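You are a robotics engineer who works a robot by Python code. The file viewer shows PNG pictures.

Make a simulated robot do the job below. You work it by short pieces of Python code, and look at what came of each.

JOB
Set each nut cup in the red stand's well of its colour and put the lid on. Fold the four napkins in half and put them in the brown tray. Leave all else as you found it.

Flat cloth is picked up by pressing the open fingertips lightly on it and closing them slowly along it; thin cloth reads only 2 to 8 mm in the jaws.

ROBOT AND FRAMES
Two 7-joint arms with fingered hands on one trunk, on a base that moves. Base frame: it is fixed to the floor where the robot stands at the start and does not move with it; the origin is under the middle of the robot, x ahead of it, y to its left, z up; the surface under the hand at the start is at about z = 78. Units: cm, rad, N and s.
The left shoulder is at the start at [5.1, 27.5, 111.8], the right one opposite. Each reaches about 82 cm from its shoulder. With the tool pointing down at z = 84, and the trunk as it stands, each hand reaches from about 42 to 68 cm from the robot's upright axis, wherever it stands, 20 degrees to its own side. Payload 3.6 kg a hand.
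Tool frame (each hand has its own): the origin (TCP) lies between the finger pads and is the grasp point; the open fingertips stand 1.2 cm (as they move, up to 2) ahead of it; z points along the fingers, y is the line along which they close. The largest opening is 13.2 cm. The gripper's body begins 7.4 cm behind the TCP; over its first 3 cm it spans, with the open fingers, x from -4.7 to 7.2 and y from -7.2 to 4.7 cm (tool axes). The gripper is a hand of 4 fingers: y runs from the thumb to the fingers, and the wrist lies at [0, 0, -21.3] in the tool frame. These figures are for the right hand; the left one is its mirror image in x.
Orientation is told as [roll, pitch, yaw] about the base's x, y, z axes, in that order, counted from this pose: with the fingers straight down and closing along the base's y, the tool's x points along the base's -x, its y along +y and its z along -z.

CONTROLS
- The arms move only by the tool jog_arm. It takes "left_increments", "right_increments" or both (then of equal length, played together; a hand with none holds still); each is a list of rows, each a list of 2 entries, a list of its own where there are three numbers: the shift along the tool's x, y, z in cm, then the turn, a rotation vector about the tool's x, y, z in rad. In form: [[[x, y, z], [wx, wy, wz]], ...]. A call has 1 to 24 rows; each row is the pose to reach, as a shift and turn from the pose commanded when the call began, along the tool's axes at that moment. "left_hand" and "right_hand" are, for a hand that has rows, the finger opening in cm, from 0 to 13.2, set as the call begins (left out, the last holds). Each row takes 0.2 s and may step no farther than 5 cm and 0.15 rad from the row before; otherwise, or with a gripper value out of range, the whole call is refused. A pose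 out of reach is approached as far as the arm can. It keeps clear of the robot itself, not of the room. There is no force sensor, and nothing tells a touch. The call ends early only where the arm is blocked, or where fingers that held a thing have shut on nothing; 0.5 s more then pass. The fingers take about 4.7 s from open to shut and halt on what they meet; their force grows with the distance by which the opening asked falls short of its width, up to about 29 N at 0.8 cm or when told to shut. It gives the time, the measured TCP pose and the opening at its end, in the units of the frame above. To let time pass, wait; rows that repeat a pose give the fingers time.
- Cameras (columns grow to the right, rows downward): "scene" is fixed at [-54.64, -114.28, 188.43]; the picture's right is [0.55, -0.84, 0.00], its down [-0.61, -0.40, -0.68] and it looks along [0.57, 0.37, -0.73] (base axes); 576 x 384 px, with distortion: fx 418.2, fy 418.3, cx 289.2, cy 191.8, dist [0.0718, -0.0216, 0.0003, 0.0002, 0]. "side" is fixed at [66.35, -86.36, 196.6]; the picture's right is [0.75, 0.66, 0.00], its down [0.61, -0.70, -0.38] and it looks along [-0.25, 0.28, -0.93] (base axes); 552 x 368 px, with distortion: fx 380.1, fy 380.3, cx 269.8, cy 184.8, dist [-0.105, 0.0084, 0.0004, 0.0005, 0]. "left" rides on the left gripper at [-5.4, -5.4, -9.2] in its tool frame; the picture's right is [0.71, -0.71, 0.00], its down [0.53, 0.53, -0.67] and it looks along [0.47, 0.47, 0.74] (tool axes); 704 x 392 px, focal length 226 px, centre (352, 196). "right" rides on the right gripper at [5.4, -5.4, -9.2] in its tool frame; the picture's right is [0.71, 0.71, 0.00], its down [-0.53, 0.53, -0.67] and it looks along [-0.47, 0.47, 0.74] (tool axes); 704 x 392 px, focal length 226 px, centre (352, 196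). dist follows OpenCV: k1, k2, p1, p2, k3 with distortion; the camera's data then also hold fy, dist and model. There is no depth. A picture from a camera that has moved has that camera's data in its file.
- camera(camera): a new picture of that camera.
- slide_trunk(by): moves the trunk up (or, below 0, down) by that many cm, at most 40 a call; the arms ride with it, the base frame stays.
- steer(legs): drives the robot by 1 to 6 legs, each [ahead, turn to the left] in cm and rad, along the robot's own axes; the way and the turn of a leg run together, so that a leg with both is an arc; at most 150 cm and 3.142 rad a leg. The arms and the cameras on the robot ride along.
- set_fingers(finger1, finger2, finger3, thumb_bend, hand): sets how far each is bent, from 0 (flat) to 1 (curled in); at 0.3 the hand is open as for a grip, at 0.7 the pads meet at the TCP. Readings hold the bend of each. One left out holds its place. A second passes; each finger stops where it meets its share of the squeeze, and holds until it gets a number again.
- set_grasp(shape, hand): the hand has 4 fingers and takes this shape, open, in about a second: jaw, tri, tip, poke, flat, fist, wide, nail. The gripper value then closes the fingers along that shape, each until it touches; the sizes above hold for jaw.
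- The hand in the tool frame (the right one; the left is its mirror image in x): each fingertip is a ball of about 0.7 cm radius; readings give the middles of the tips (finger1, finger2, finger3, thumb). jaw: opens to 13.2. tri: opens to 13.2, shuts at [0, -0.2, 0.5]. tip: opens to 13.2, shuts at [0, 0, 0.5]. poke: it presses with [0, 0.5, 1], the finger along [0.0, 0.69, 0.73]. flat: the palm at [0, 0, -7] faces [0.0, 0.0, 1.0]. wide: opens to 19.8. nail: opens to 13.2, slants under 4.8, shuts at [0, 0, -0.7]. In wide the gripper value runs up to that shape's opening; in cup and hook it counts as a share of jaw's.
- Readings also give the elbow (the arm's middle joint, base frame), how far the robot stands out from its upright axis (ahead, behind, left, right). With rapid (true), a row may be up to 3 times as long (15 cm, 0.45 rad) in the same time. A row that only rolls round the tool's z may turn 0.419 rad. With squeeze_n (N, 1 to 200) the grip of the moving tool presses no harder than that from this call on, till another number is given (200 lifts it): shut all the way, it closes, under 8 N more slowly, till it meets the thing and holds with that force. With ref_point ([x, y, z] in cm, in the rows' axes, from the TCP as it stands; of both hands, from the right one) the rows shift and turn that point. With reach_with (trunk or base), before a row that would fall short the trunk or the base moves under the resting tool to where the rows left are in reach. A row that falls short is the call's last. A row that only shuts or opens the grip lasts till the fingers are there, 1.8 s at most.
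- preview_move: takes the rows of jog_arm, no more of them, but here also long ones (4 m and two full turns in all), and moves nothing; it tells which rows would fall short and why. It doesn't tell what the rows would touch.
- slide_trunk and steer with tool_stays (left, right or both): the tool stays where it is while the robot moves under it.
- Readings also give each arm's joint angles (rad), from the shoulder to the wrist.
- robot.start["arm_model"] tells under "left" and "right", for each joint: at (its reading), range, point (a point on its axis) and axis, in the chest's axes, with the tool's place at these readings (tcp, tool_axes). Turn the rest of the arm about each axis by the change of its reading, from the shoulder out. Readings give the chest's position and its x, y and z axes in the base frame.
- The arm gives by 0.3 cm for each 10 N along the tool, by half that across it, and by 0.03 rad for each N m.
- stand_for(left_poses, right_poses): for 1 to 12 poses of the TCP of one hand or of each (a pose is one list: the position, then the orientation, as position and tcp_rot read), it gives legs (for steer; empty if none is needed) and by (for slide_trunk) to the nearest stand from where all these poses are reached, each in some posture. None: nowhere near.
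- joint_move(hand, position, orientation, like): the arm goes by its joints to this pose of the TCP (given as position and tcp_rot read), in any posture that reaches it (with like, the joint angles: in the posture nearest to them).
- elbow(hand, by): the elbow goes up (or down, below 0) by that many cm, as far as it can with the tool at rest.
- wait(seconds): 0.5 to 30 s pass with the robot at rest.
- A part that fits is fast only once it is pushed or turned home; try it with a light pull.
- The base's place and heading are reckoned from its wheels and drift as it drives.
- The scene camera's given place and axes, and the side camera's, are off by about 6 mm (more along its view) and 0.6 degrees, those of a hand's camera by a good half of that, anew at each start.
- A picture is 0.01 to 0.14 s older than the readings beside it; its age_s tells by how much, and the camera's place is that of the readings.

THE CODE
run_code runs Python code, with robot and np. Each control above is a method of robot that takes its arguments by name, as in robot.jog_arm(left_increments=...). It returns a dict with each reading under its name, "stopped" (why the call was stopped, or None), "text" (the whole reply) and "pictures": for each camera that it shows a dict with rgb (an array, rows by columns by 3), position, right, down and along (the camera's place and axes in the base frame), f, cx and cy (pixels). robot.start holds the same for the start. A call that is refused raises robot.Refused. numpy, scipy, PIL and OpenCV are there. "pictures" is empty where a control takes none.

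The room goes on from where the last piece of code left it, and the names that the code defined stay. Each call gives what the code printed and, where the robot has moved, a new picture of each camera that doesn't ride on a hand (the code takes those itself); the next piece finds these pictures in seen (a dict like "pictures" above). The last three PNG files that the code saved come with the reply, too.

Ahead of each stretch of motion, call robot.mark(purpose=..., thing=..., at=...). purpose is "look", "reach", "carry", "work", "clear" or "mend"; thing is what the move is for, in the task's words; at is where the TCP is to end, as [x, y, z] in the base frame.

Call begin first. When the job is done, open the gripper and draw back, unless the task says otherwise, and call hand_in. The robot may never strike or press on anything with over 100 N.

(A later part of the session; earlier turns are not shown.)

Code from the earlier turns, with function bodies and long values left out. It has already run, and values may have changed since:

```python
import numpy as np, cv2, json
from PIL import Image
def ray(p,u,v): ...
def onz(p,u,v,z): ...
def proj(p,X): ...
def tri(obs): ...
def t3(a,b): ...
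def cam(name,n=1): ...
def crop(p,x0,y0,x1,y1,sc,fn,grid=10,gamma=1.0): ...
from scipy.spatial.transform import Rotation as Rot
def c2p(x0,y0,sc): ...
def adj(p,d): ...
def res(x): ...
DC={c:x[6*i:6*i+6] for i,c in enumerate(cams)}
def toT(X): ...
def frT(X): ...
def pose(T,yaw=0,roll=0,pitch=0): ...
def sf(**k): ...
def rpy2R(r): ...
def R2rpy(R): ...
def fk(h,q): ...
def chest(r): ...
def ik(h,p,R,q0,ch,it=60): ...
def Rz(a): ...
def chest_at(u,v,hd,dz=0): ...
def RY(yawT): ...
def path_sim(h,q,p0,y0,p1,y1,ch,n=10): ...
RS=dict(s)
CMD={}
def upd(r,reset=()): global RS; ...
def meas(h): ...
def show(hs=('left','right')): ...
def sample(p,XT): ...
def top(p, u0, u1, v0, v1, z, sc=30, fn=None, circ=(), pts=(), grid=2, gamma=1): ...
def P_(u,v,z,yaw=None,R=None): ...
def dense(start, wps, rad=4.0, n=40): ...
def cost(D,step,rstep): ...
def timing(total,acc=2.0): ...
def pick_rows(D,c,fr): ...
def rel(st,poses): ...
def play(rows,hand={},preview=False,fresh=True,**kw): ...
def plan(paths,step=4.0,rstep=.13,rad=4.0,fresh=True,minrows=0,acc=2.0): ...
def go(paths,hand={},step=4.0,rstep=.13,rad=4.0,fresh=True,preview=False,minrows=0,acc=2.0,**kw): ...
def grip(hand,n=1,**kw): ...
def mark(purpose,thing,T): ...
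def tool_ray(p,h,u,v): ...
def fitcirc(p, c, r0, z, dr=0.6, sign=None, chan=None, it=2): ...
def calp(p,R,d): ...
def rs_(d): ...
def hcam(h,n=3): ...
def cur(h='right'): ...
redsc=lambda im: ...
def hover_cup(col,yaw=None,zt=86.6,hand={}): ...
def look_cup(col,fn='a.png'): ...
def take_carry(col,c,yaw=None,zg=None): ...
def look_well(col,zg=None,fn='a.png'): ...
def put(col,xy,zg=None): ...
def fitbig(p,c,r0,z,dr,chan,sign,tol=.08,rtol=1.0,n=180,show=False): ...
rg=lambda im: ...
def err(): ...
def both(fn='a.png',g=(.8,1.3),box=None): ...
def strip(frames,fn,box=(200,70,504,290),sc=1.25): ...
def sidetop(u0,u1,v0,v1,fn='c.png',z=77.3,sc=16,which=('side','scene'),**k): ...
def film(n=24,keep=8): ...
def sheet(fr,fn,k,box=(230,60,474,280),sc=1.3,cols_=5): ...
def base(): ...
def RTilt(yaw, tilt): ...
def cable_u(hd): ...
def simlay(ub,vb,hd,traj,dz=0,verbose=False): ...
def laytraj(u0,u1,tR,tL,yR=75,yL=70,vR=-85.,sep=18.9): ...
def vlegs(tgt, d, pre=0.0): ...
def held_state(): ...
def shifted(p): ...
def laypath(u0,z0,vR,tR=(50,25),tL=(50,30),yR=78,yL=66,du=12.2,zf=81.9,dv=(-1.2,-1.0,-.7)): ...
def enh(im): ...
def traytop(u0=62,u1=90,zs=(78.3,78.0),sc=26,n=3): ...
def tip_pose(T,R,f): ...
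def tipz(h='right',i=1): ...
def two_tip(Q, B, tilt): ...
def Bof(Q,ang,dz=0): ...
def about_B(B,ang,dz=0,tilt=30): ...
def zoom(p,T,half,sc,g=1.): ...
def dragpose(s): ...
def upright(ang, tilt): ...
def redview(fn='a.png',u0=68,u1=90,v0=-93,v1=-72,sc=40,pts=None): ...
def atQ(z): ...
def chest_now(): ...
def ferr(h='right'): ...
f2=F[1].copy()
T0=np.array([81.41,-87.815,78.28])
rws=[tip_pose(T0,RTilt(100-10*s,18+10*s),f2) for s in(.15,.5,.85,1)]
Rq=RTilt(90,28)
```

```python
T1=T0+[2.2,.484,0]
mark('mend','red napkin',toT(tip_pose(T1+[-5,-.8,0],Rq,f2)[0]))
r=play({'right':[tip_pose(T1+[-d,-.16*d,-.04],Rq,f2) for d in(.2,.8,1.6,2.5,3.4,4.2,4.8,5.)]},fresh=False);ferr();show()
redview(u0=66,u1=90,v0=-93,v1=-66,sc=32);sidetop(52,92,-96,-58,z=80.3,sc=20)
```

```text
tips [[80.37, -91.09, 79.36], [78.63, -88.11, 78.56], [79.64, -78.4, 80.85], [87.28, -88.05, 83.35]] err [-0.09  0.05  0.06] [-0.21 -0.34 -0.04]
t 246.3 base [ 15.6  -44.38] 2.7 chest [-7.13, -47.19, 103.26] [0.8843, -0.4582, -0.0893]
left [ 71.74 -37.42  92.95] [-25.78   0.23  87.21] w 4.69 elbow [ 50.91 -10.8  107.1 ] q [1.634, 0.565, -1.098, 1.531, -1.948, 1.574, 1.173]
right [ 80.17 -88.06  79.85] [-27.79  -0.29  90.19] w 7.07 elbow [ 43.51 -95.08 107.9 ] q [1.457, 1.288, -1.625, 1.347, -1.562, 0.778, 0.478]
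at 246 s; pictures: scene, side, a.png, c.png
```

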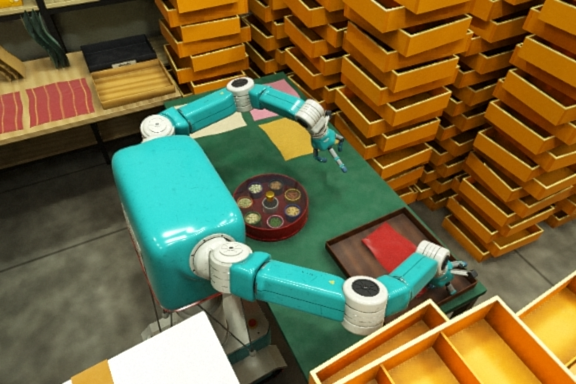

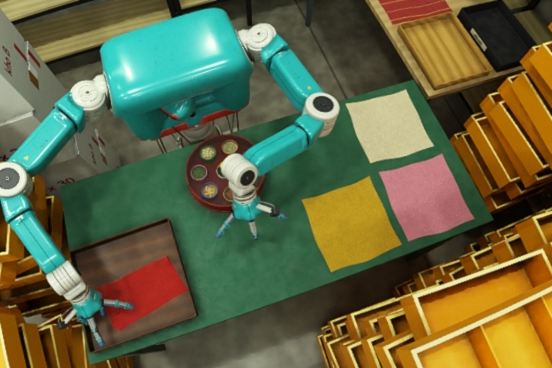

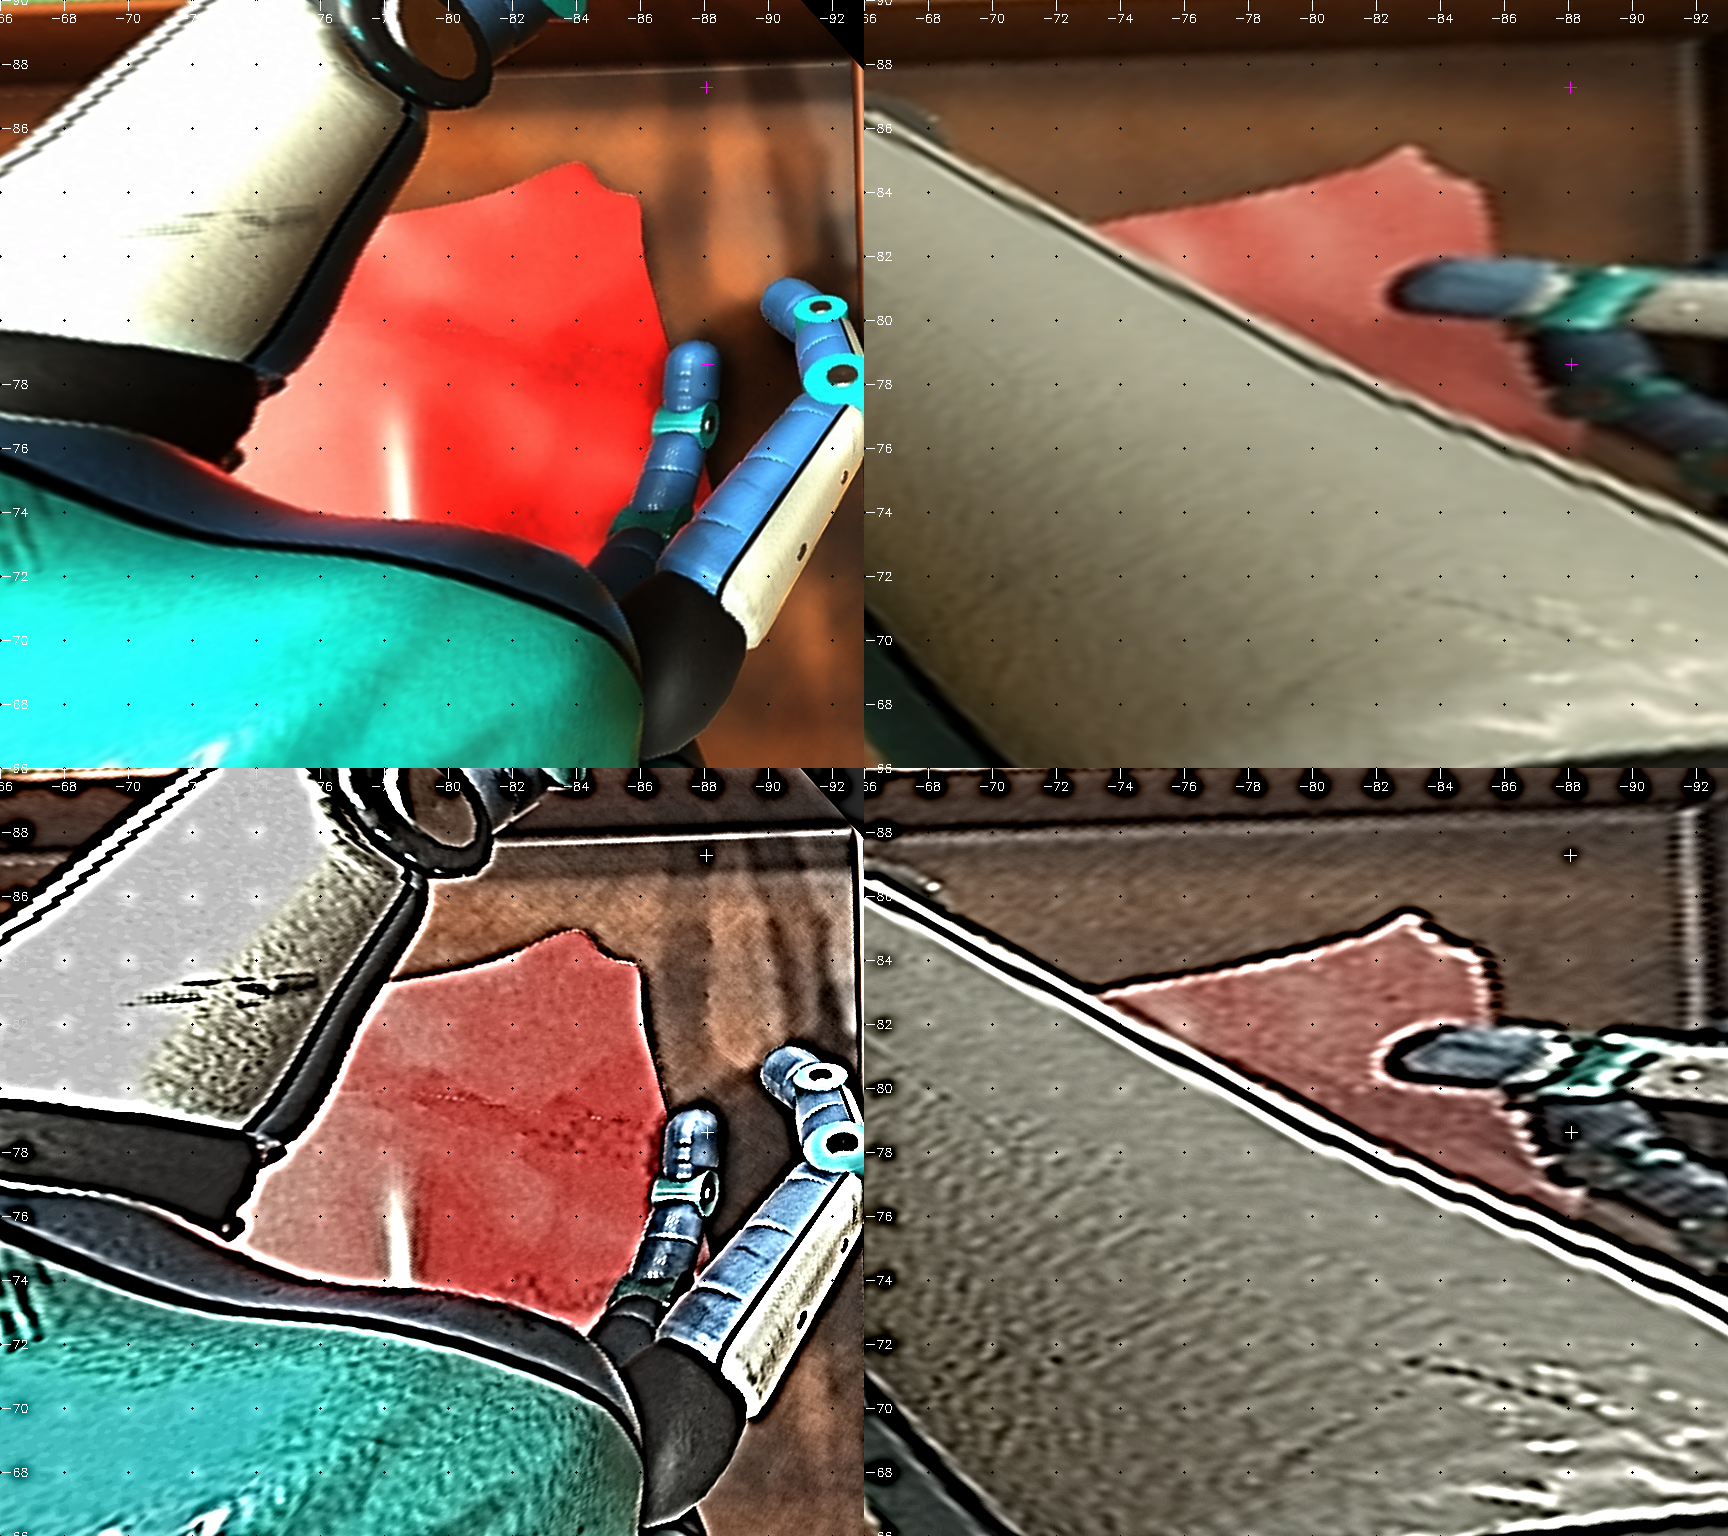

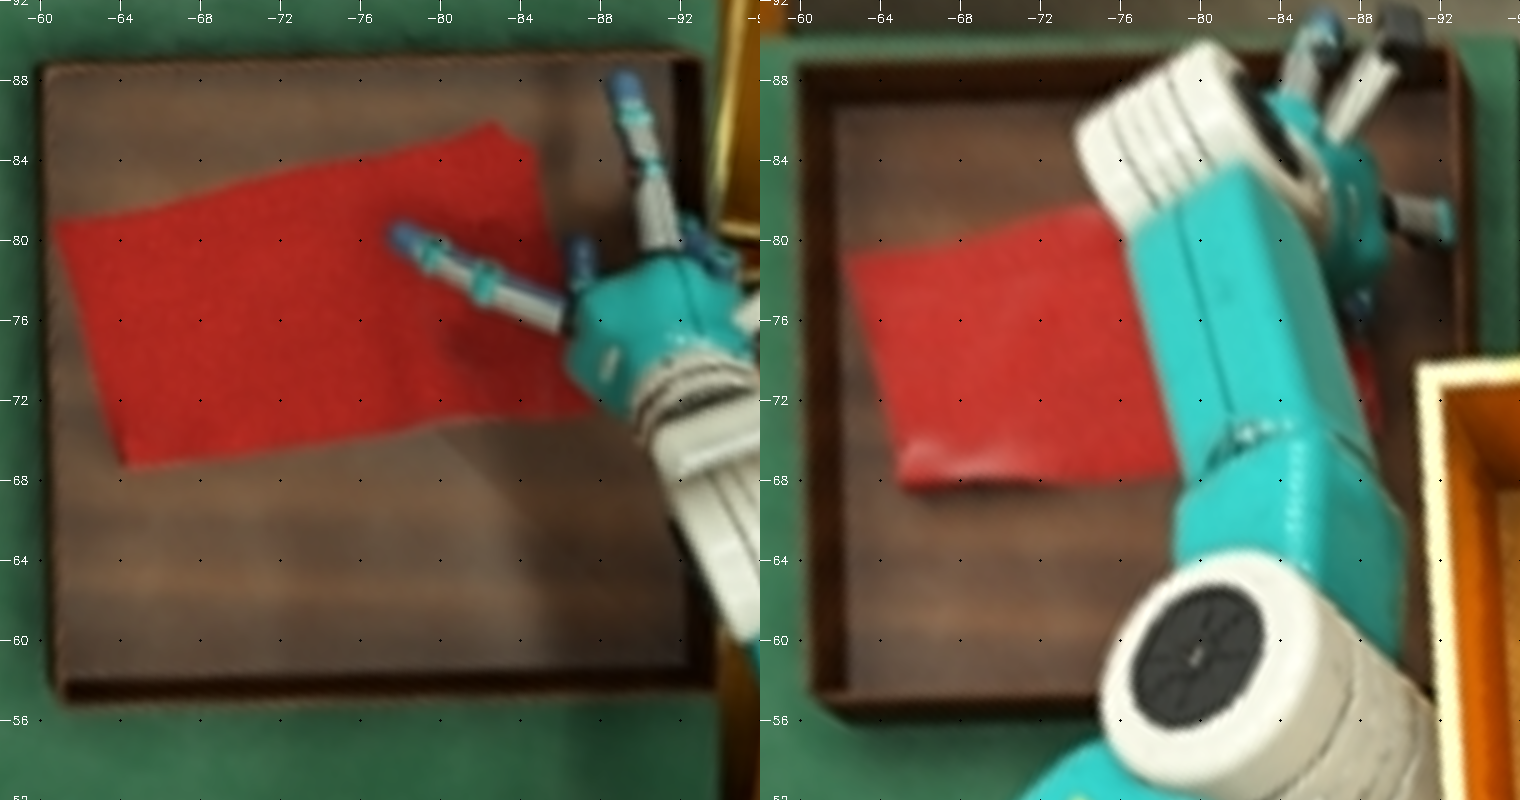

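```python
Rs=upright(-87,-4);c0=CMD['right']
tg=(frT([82.0,-81.15,81.8]),Rs)
rws=plan({'right':[(c0[0]+[0,0,2.5],c0[1]),P_(81.5,-83,84.5,R=RTilt(50,12)),tg]},3.0,.14,2.0,False,0,2.0)['right']
for p_,R_ in rws: print(toT(p_).round(1),[toT(p_+R_@np.array(f)).round(1).tolist() for f in([9.6,0,-.9],[-9.6,0,-.9],[0,-7.5,.5])],np.linalg.norm(toT(p_-21.3*R_[:,2])-[23.7,-71.7,106]).round(1))
play({'right':rws},preview=True,fresh=False);
```

```text
[ 80.3 -88.1  80.9] [[79.8, -97.7, 81.7], [79.8, -78.5, 81.7], [87.1, -88.1, 84.0]] 49.7
[ 80.4 -87.4  82.3] [[79.4, -97.0, 83.1], [80.6, -77.8, 83.2], [87.3, -87.9, 85.2]] 49.8
[ 80.6 -86.7  82.9] [[78.4, -96.1, 83.5], [82.0, -77.2, 83.9], [87.5, -88.1, 85.4]] 50.5
[ 80.8 -85.8  83.3] [[77.5, -94.9, 83.9], [83.5, -76.6, 84.4], [87.6, -88.1, 85.5]] 51.3
[ 81.  -84.9  83.7] [[76.7, -93.5, 84.3], [84.9, -76.1, 84.8], [87.6, -88.0, 85.5]] 52.4
[ 81.3 -84.   84. ] [[75.9, -92.0, 84.7], [86.2, -75.8, 85.0], [87.5, -88.0, 85.4]] 53.6
[ 81.5 -83.2  83.9] [[75.2, -90.5, 84.8], [87.4, -75.7, 84.8], [87.2, -88.0, 85.0]] 55.0
[ 81.6 -82.8  83.8] [[74.4, -89.3, 84.4], [88.5, -76.2, 84.8], [86.6, -88.3, 84.6]] 55.6
[ 81.6 -82.5  83.5] [[73.7, -87.9, 84.0], [89.3, -76.8, 84.8], [86.0, -88.6, 84.2]] 56.1
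[ 81.7 -82.1  83.2] [[73.2, -86.6, 83.6], [90.1, -77.6, 84.6], [85.2, -88.8, 83.6]] 56.5
[ 81.8 -81.8  82.8] [[72.8, -85.1, 83.1], [90.7, -78.4, 84.3], [84.4, -88.9, 82.9]] 57.0
[ 81.9 -81.5  82.4] [[72.5, -83.6, 82.6], [91.2, -79.4, 83.9], [83.6, -88.9, 82.2]] 57.3
[ 82.  -81.3  82. ] [[72.4, -82.3, 82.2], [91.4, -80.3, 83.5], [82.8, -88.7, 81.6]] 57.6
[ 82.  -81.2  81.8] [[72.4, -81.7, 82.0], [91.5, -80.7, 83.4], [82.4, -88.6, 81.3]] 57.7
every row is in reach
at 246 s; pictures: scene, side
```

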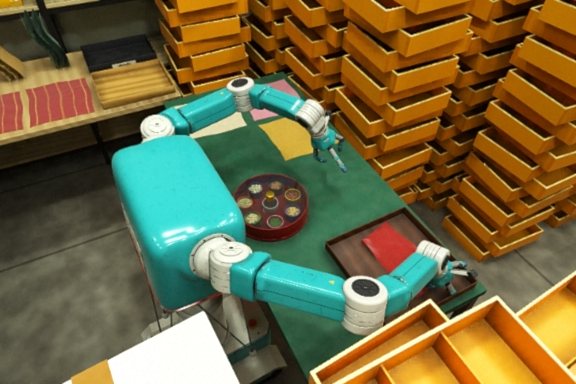

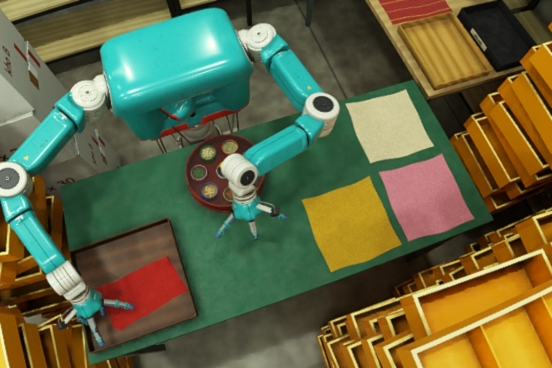

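```python
mark('mend','red napkin',[82.0,-81.15,81.8])
r=play({'right':rws[:4]},fresh=False)
r=play({'right':rws[4:]},{'right':6.2},fresh=False);show();ferr();print(RS['right_shape'],np.array(RS['right_fingertips']))
redview(u0=68,u1=90,v0=-93,v1=-68,sc=32)
```

```text
t 250.0 base [ 15.6  -44.38] 2.7 chest [-7.12, -47.19, 103.16] [0.8843, -0.4582, -0.0901]
left [ 71.75 -37.43  92.96] [-25.78   0.23  87.21] w 4.69 elbow [ 50.91 -10.8  107.1 ] q [1.635, 0.565, -1.098, 1.531, -1.946, 1.576, 1.173]
right [ 81.96 -81.11  81.85] [ 0.11 -4.01  3.04] w 6.15 elbow [ 51.71 -83.65 106.8 ] q [1.588, 0.846, -1.635, 0.695, -1.239, 1.346, 1.696]
tips [[72.33, -81.57, 82.17], [81.88, -77.29, 81.32], [91.52, -80.66, 83.48], [82.14, -84.88, 81.23]] err [-0.04  0.04  0.05] [-0.12 -0.01 -0.04]
tip [[ 9.59  0.06 -0.99]
 [-0.09  3.82  0.55]
 [-9.67 -0.05 -0.96]
 [ 0.06 -3.77  0.61]]
at 250 s; pictures: scene, side, a.png
```

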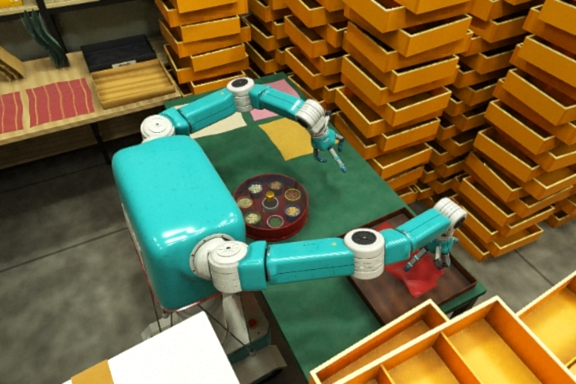

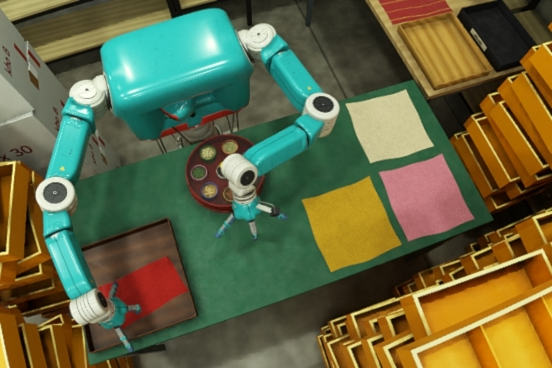

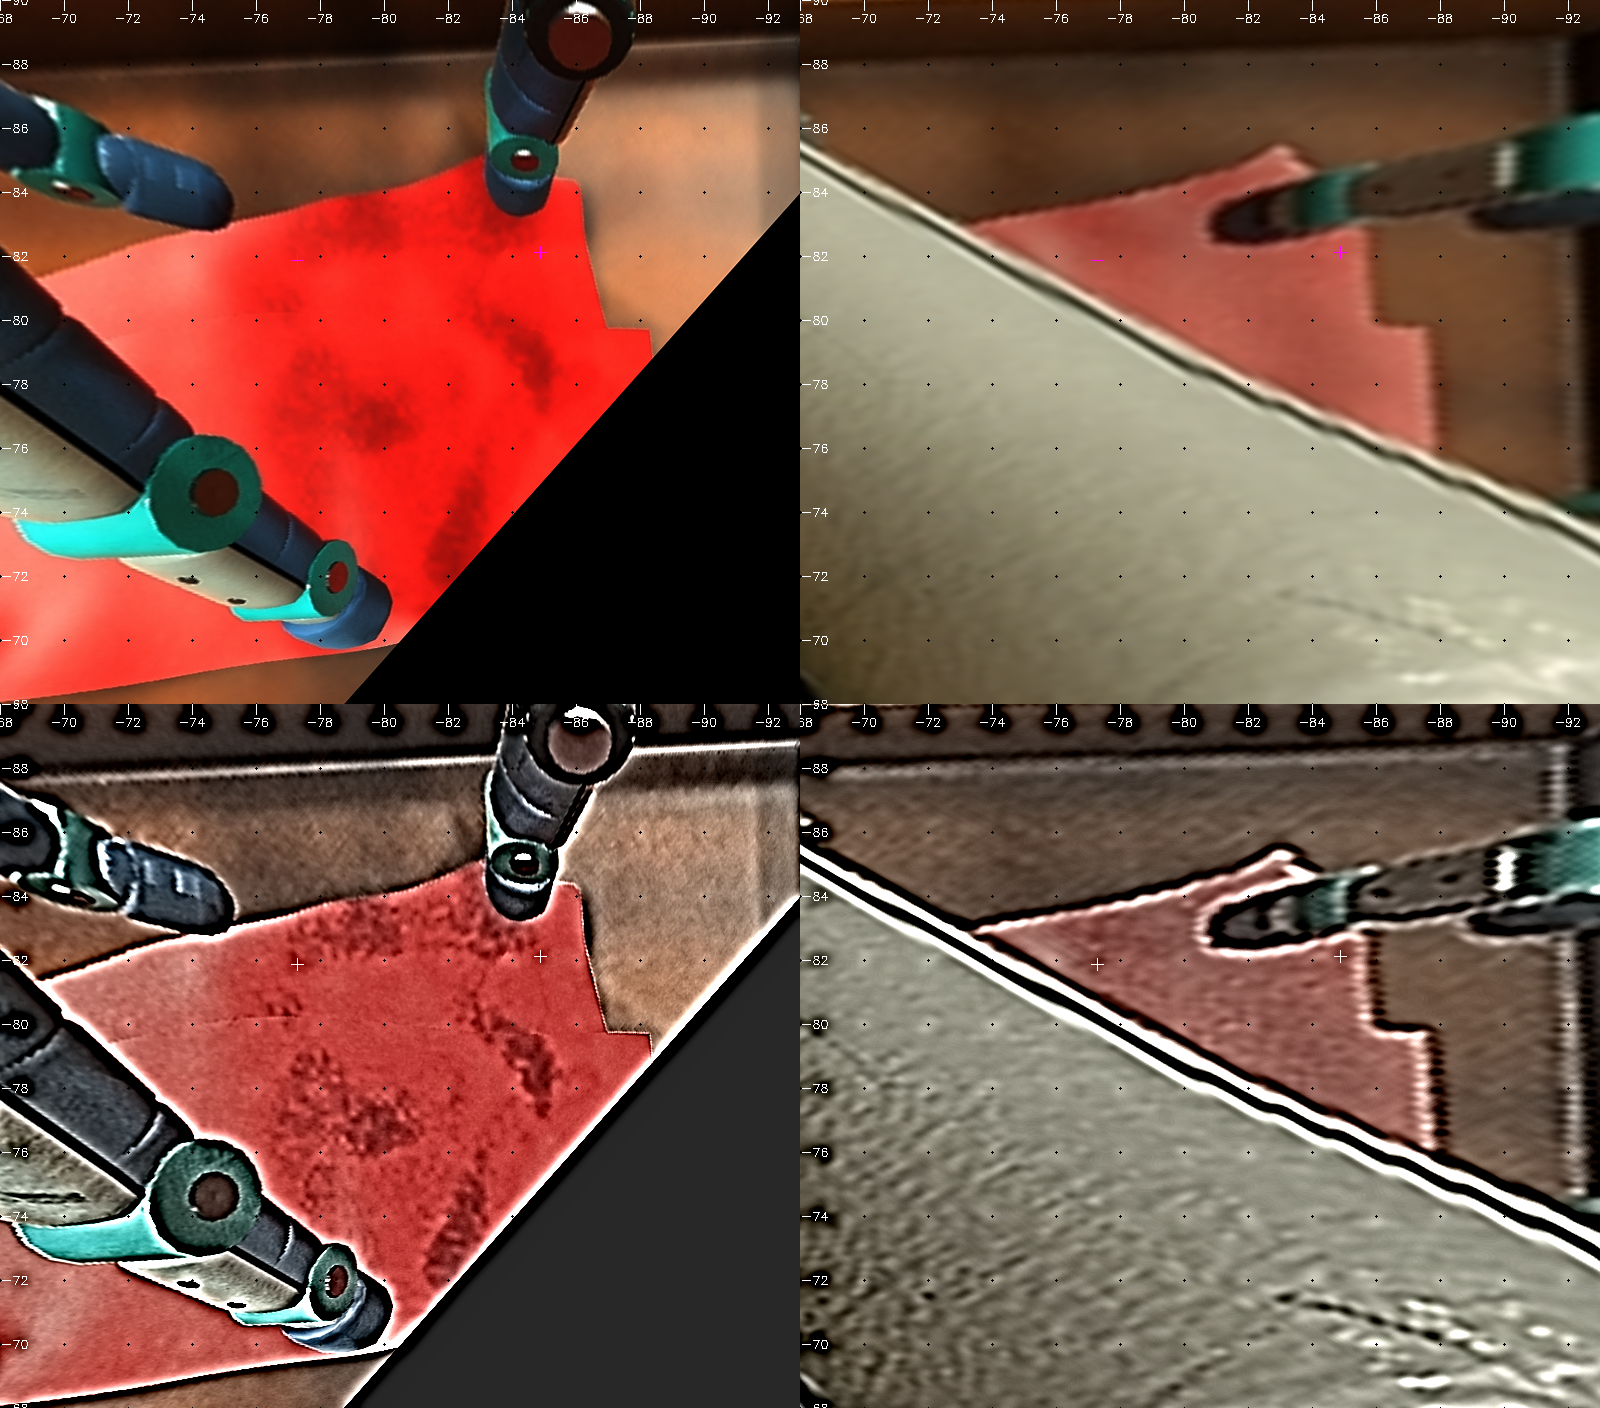

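```python
PU,PV=82.3,-81.15
mark('mend','red napkin',[PU,PV,79.0])
r=play({'right':[(frT([PU,PV,z]),Rs) for z in(81.2,80.2,79.5,79.15,79.0)]},fresh=False);ferr()
```

```text
tips [[72.66, -81.62, 79.78], [82.21, -77.33, 78.93], [91.85, -80.67, 81.15], [82.53, -84.87, 78.99]] err [-0.01 -0.    0.49] [ 0.22 -0.18 -0.16]
at 251 s; pictures: scene, side
```

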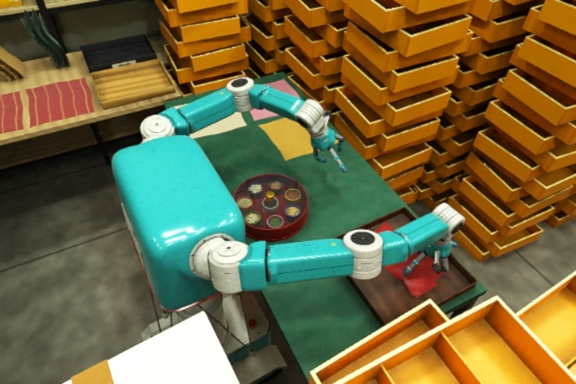

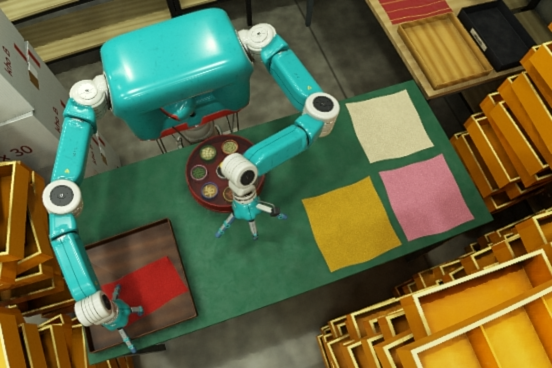

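```python
r=play({'right':[(frT([PU,PV,79.2]),Rs)]*2},{'right':0},fresh=False,squeeze_n=12);print(RS['right_width']);ferr()
for dz in(.08,.12,.16,.2,.24):
    if RS['right_width']<1.3 or r['stopped']: break
    r=play({'right':[(frT([PU,PV,79.2+dz]),Rs)]*2},fresh=False);print(dz,RS['right_width']);ferr()
both('b.png');redview(u0=68,u1=90,v0=-93,v1=-68,sc=32)
```

```text
4.62
tips [[72.66, -81.7, 79.78], [82.12, -78.33, 78.89], [91.85, -80.75, 81.13], [82.46, -84.18, 79.01]] err [-0.02 -0.09  0.28] [ 0.28 -0.13 -0.16]
0.08 1.67
tips [[72.68, -81.66, 79.79], [82.32, -79.69, 78.89], [91.87, -80.71, 81.14], [82.34, -82.71, 79.01]] err [ 0.   -0.04  0.21] [-0.01 -0.13 -0.16]
0.12 0.0
tips [[72.6, -81.48, 80.02], [82.35, -80.36, 78.79], [91.87, -80.51, 81.49], [82.45, -81.89, 79.13]] err [0.01 0.15 0.51] [-0.3  -0.18 -0.16]
at 254 s; pictures: scene, side, b.png, a.png
```

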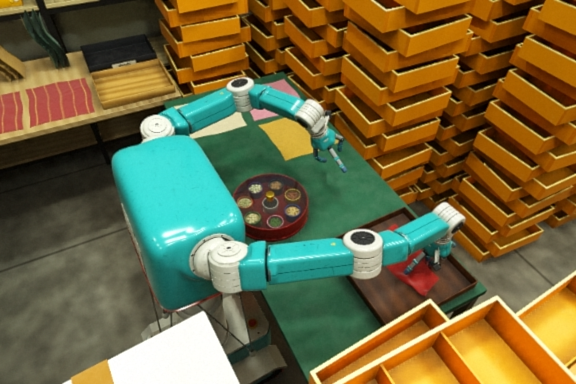

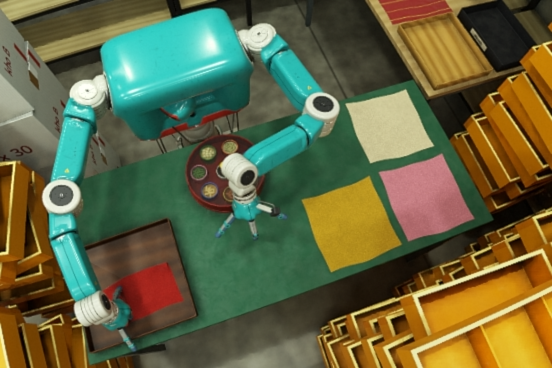

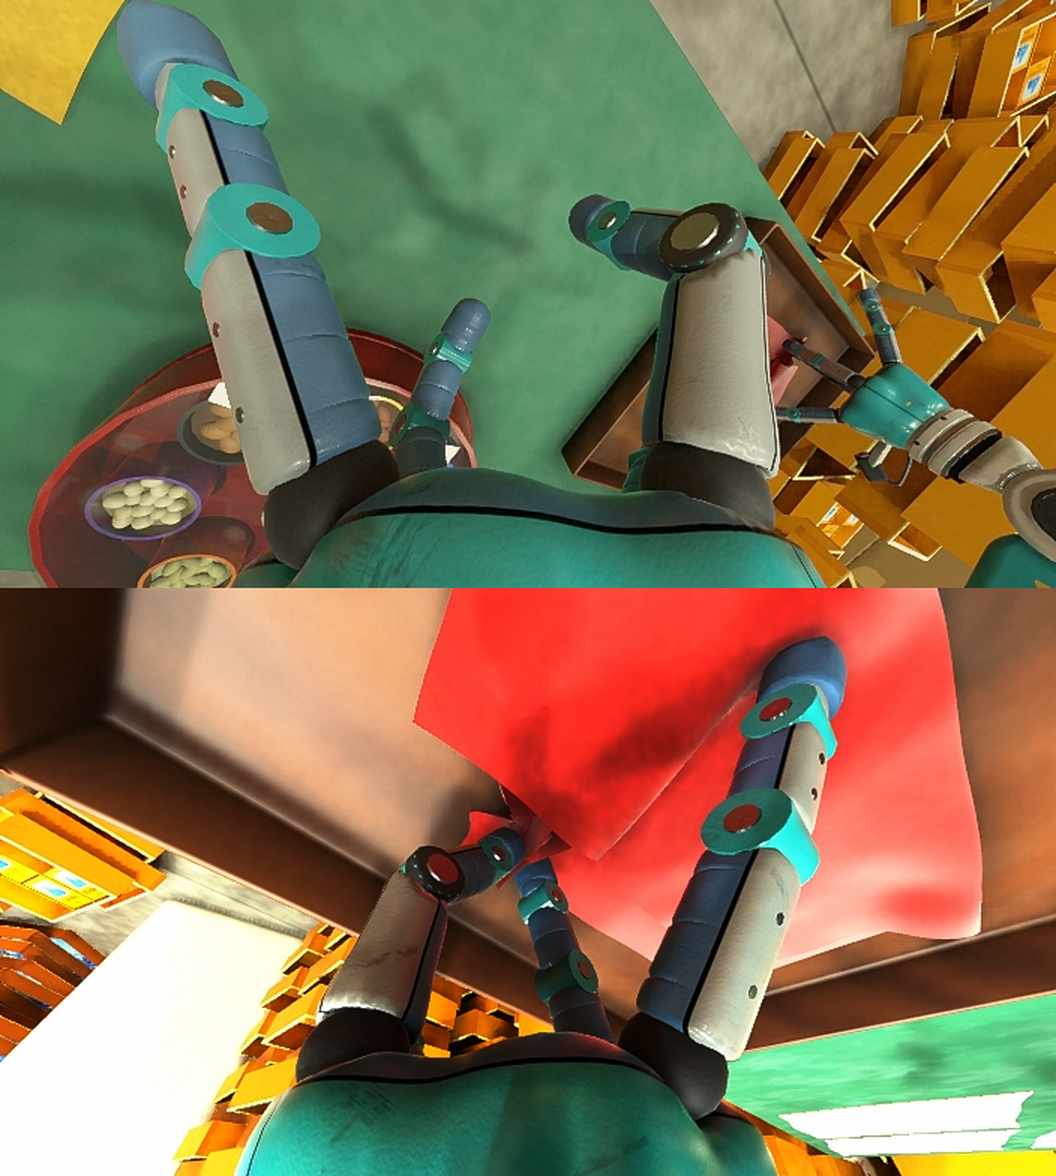

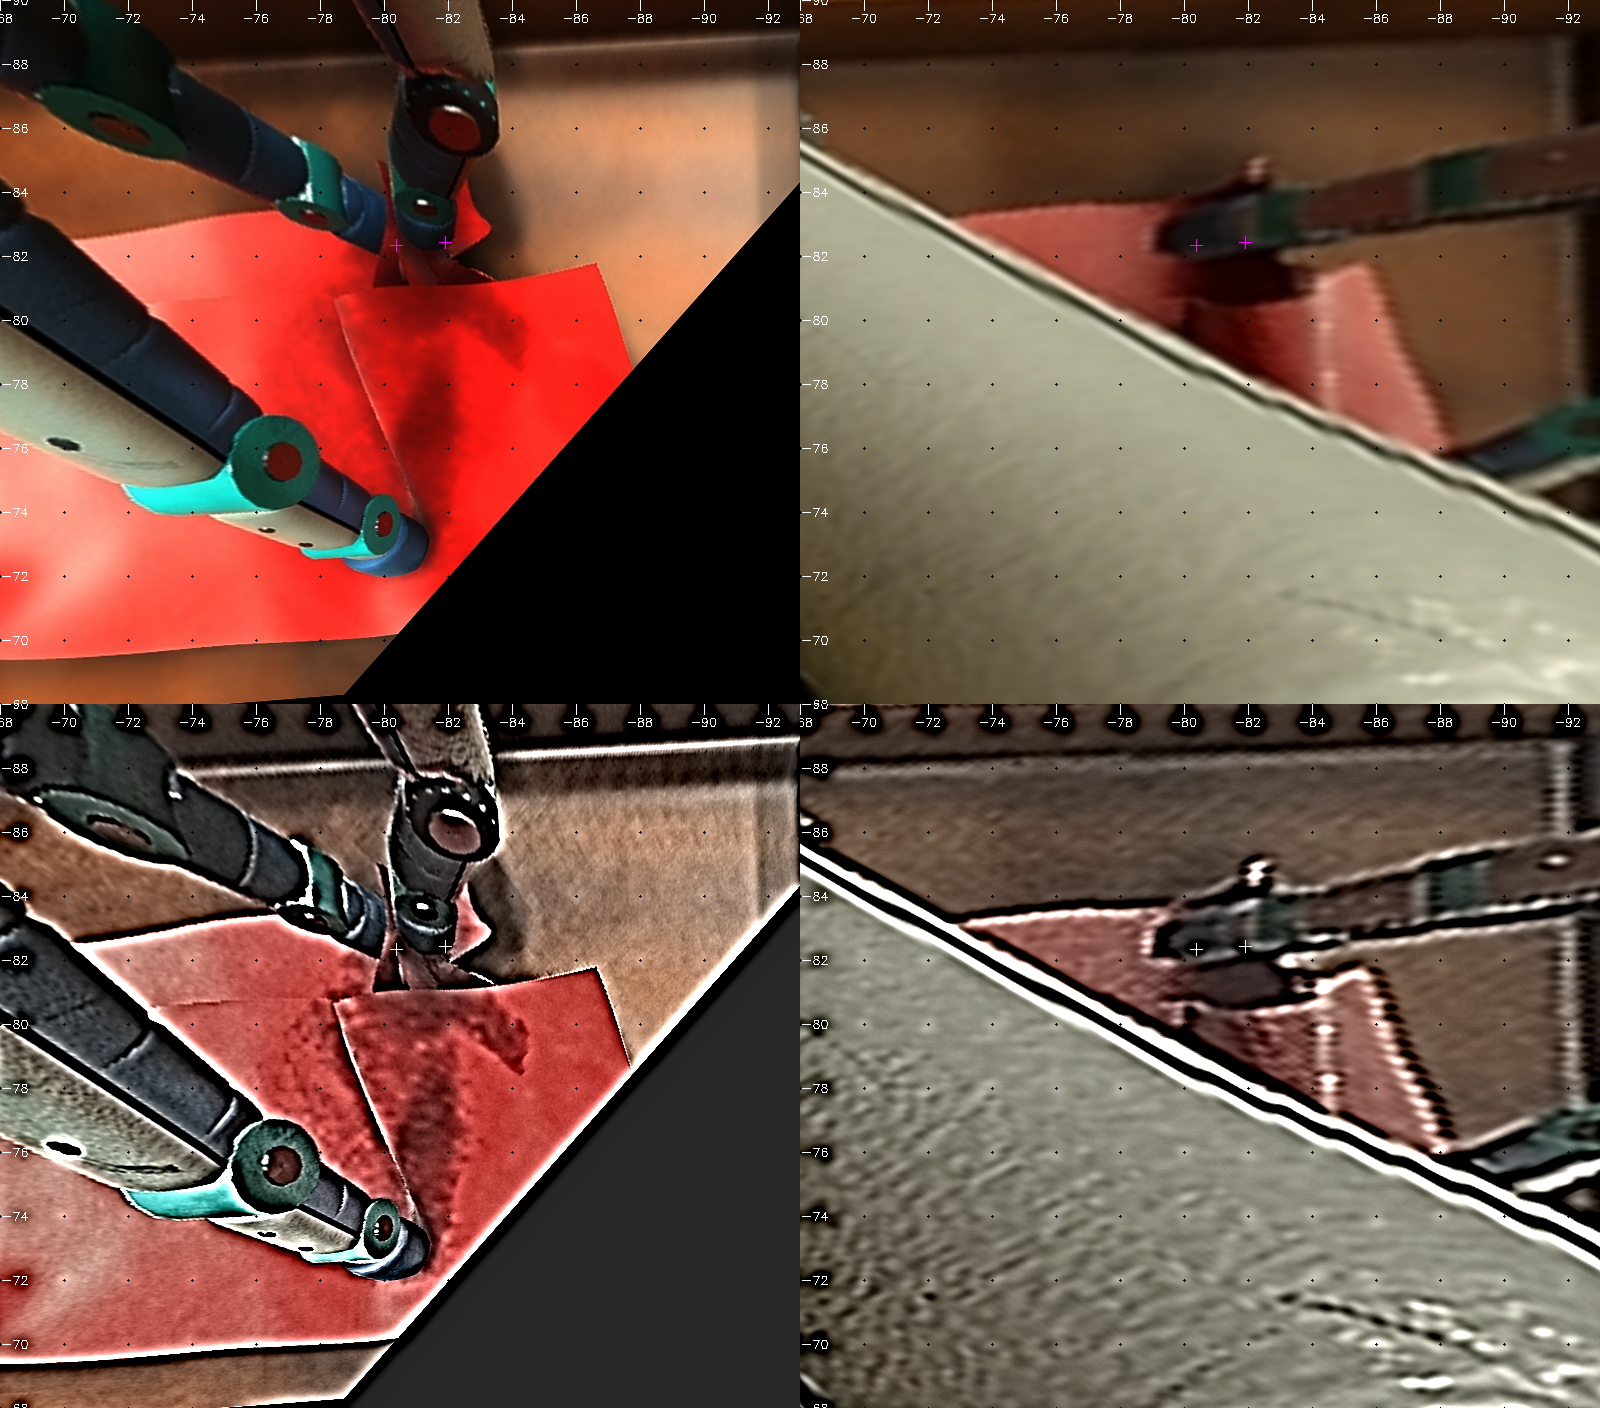

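```python
mark('mend','red napkin',[80,-80,86])
r=play({'right':[(frT(T),Rs) for T in([82.3,-81.1,80.2],[82.0,-81,81.4],[81.4,-80.7,83],[80.6,-80.3,84.8],[80,-80,86])]},fresh=False);ferr();print(RS['right_width'])
both('b.png');
```

```text
tips [[72.49, -80.48, 85.2], [79.97, -79.55, 85.24], [87.52, -79.65, 86.19], [80.05, -80.91, 85.36]] err [-0.05 -0.03  0.09] [-0.16 -0.01  0.13]
0.0
at 256 s; pictures: scene, side, b.png
```

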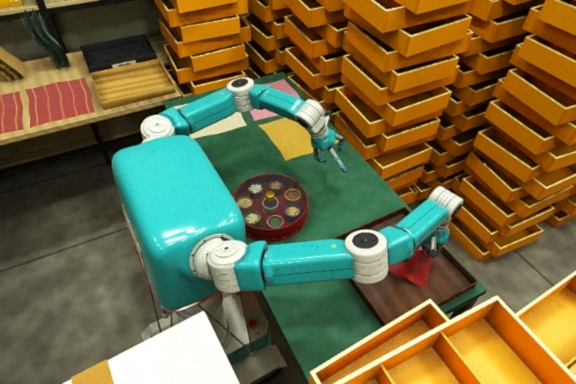

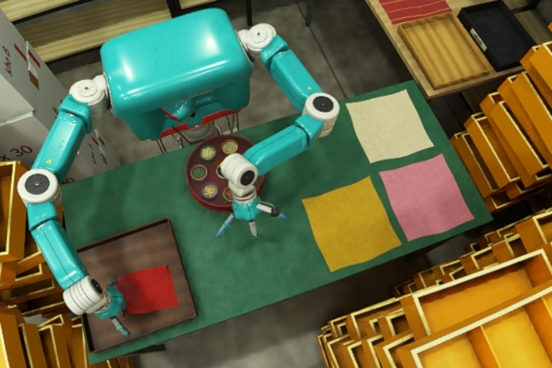

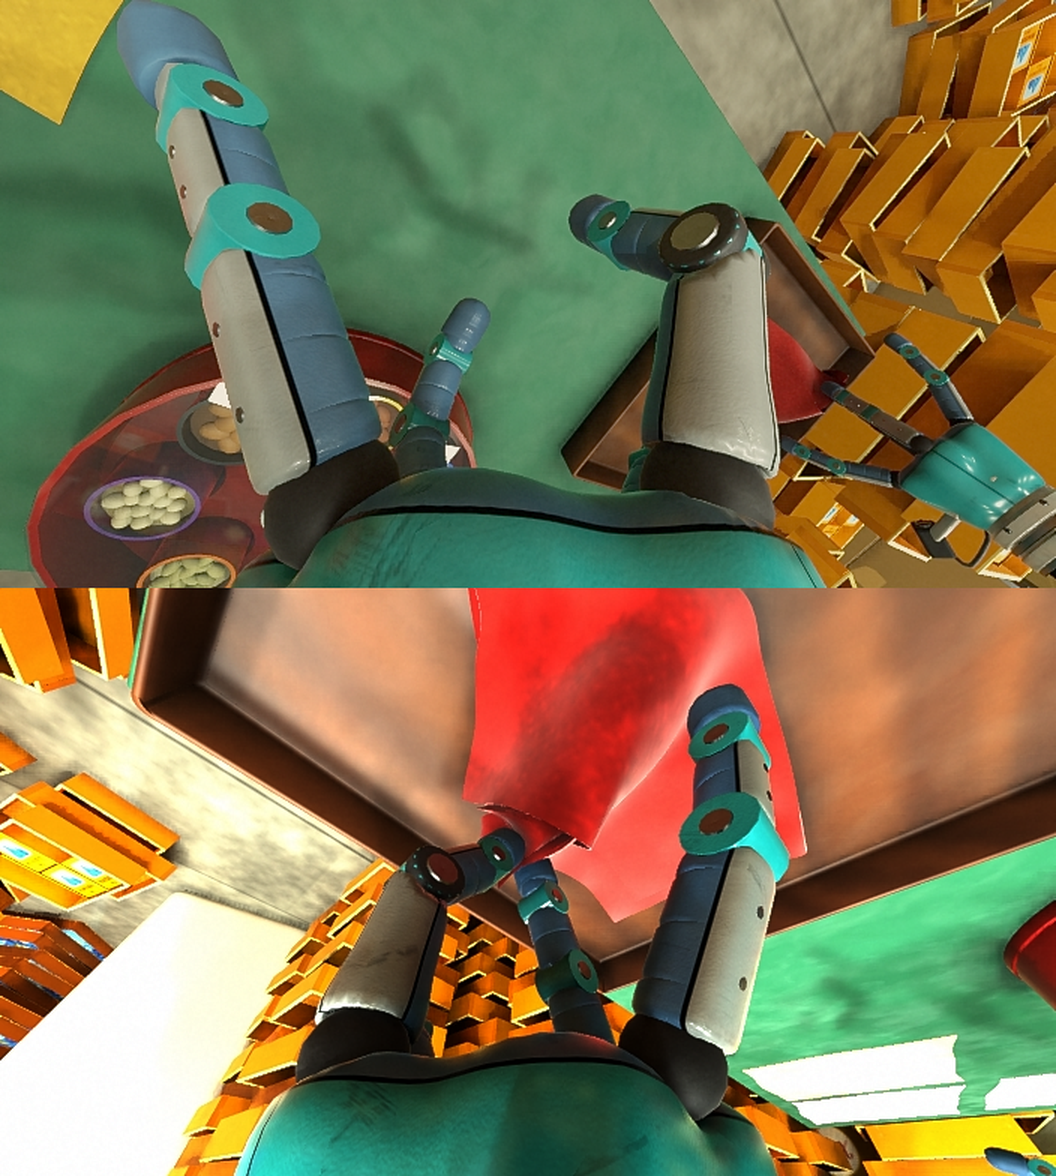

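```python
RL_=upright(20,60)
paths={'right':[(frT([76,-77,97]),upright(-87,-18)),(frT([71,-68,107]),upright(-87,-35)),(frT([68,-55,110]),upright(-87,-40))],
       'left':[(frT([69,-33,94]),upright(5,20)@Rot.from_euler('x',.2).as_matrix()),(frT([64,-29,94]),RL_)]}
rws=plan(paths,3.0,.12,4.0,False,0,2.0)
print(len(rws['right']));play(rws,preview=True,fresh=False)
print(simlay(15.6,-44.4,2.7,{h:paths[h] for h in paths},dz=-6,verbose=True))
```

```text
15
every row is in reach
right [ 76. -77.  97.] 0.0 [ 1.83  1.21 -1.62  1.42 -1.37  1.28  2.13] [ 43.98 -91.1  116.72]
right [ 71. -68. 107.] 0.0 [ 2.06  1.28 -1.57  1.82 -1.55  1.27  2.57] [ 40.89 -91.17 121.48]
right [ 68. -55. 110.] 0.0 [ 2.19  0.98 -1.53  1.82 -1.6   1.34  2.89] [ 44.1  -82.76 125.13]
left [ 69. -33.  94.] 0.0 [ 1.43  0.73 -0.89  1.56 -1.66  1.49  1.16] [ 47.9   -4.06 104.62]
left [ 64. -29.  94.] 0.0 [ 0.85  0.98 -0.51  1.92 -1.42  0.98  1.15] [37.7   6.59 94.43]
{'right': (np.float64(0.0), array([1.42, 1.82, 1.82]), np.float64(-91.2)), 'left': (np.float64(0.0), array([1.56, 1.92]), np.float64(-4.1))}
at 256 s; pictures: scene, side
```

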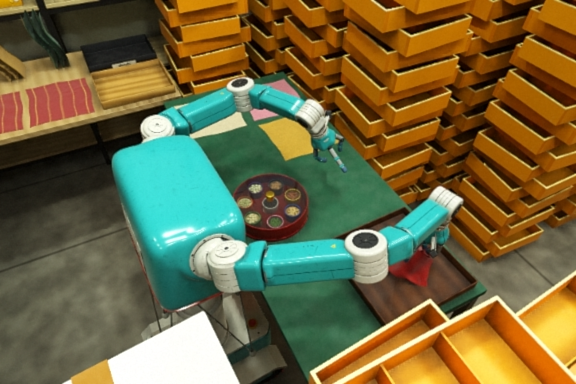

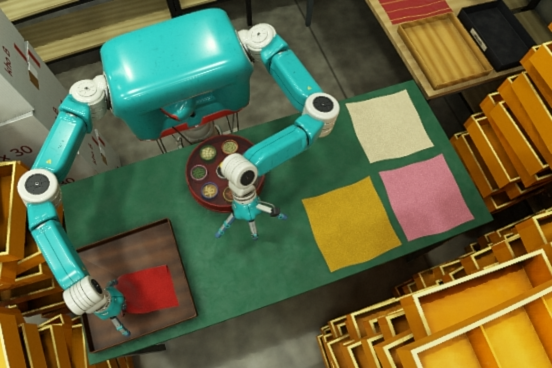

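```python
mark('mend','red napkin',[68,-55,115])
r=upd(robot.slide_trunk(by=6),('left','right'));show()
paths={'right':[(frT([76,-76,102]),upright(-80,-18)),(frT([71,-67,112]),upright(-68,-35)),(frT([68,-55,115]),upright(-60,-40))],
       'left':[(frT([69,-33,99]),upright(5,20)@Rot.from_euler('x',.2).as_matrix()),(frT([64,-29,98]),RL_)]}
rws=plan(paths,2.6,.12,4.0,True,0,3.0)
rr=play(rws,preview=True)
if 'every row' in rr['text']:
    r=play(rws);show();both('b.png')
```

```text
t 257.3 base [ 15.6  -44.38] 2.7 chest [-7.78, -46.88, 109.09] [0.8866, -0.4594, -0.0543]
left [ 71.83 -37.41  98.77] [-25.67   0.17  87.16] w 4.69 elbow [ 50.15 -11.12 113.39] q [1.613, 0.55, -1.121, 1.491, -1.934, 1.548, 1.15]
right [ 80.04 -80.    91.93] [ 0.23 -3.9   2.99] w 0.0 elbow [ 50.   -85.46 114.11] q [1.56, 0.909, -1.454, 0.84, -1.384, 1.457, 1.803]
every row is in reach
t 261.7 base [ 15.6  -44.38] 2.7 chest [-7.83, -46.86, 109.19] [0.8866, -0.4594, -0.0532]
left [ 63.92 -28.99  98.17] [  0.23  60.1  110.19] w 4.69 elbow [37.27  6.82 99.72] q [0.822, 0.988, -0.527, 1.929, -1.424, 0.944, 1.131]
right [ 67.86 -55.01 115.11] [ -0.11 -39.88  30.2 ] w 0.0 elbow [ 45.01 -87.87 125.22] q [1.918, 1.11, -1.234, 1.854, -1.55, 1.23, 2.349]
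at 262 s; pictures: scene, side, b.png
```

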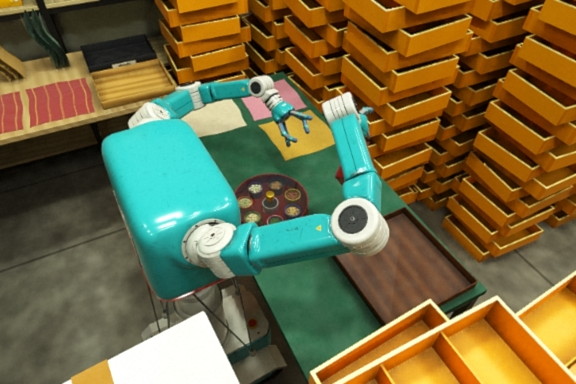

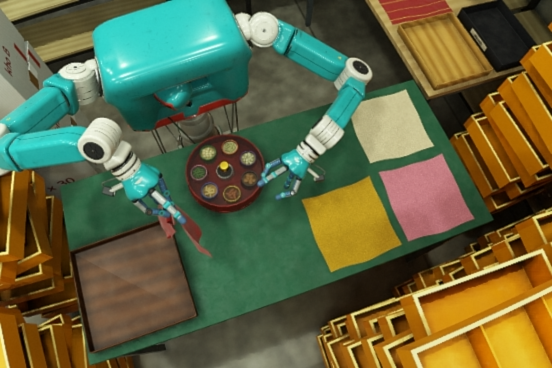

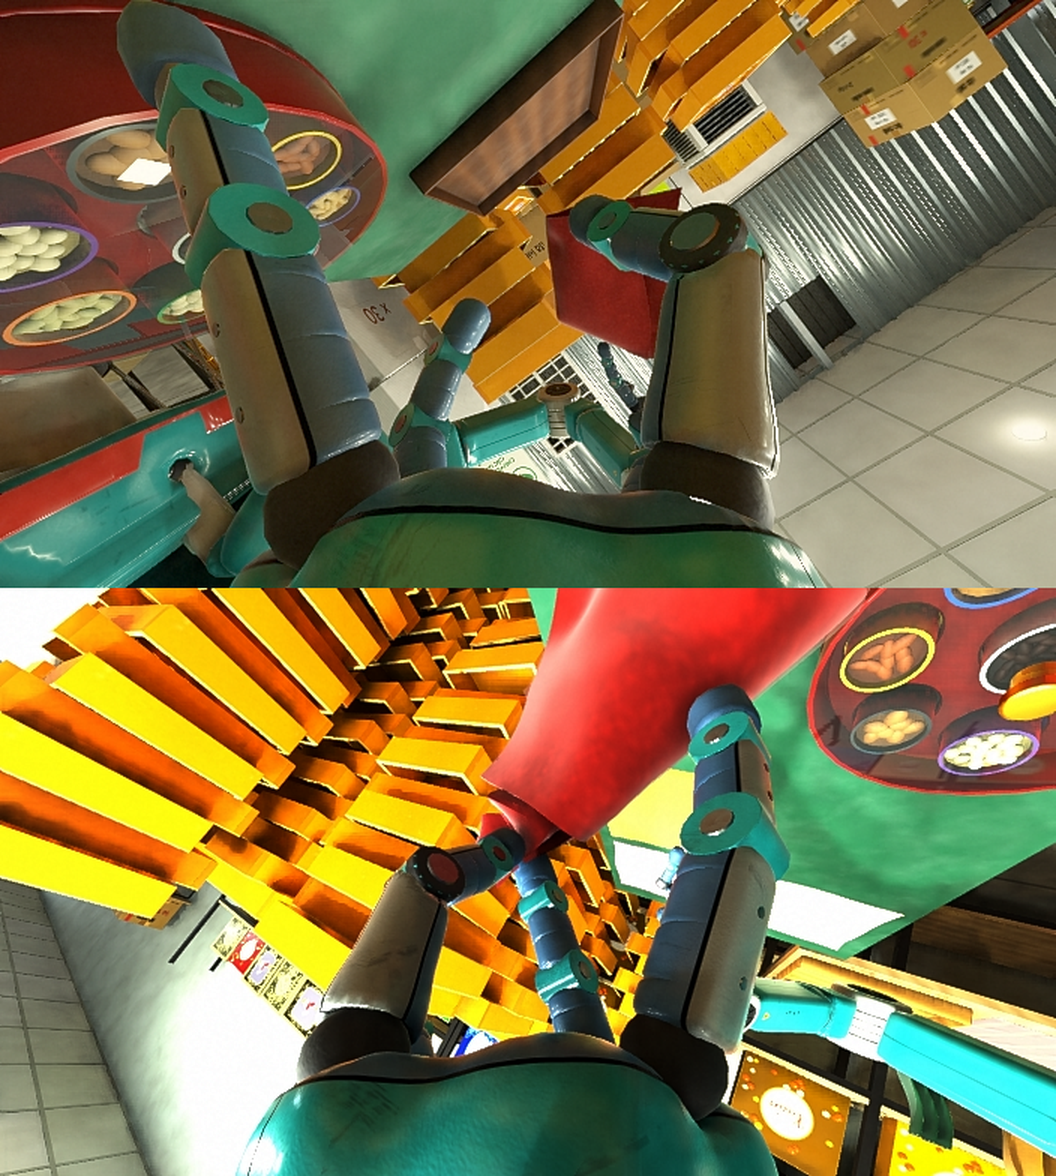

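```python
pr=hcam('right',5);pl=hcam('left',5);ps_=adj(cam('side',5),DC['side']);pc_=adj(cam('scene',5),DC['scene'])
def cr(p,box,size,g=1.):
    im=p['rgb'][box[1]:box[3],box[0]:box[2]];im=(255*(im/255.)**g).astype(np.uint8);return cv2.resize(im,size,interpolation=cv2.INTER_CUBIC)
a=cr(pr,(290,0,510,220),(770,770),1.1);b=cr(pl,(340,110,480,250),(770,770),.6);c=cr(ps_,(125,175,225,275),(770,770),.8);d=cr(pc_,(300,90,420,210),(770,770),.8)
Image.fromarray(np.vstack([np.hstack([a,b]),np.hstack([c,d])])).save('a.png');Image.fromarray(np.hstack([enh(a),enh(b)])).save('b.png')
```

```text
at 264 s; pictures: a.png, b.png
```

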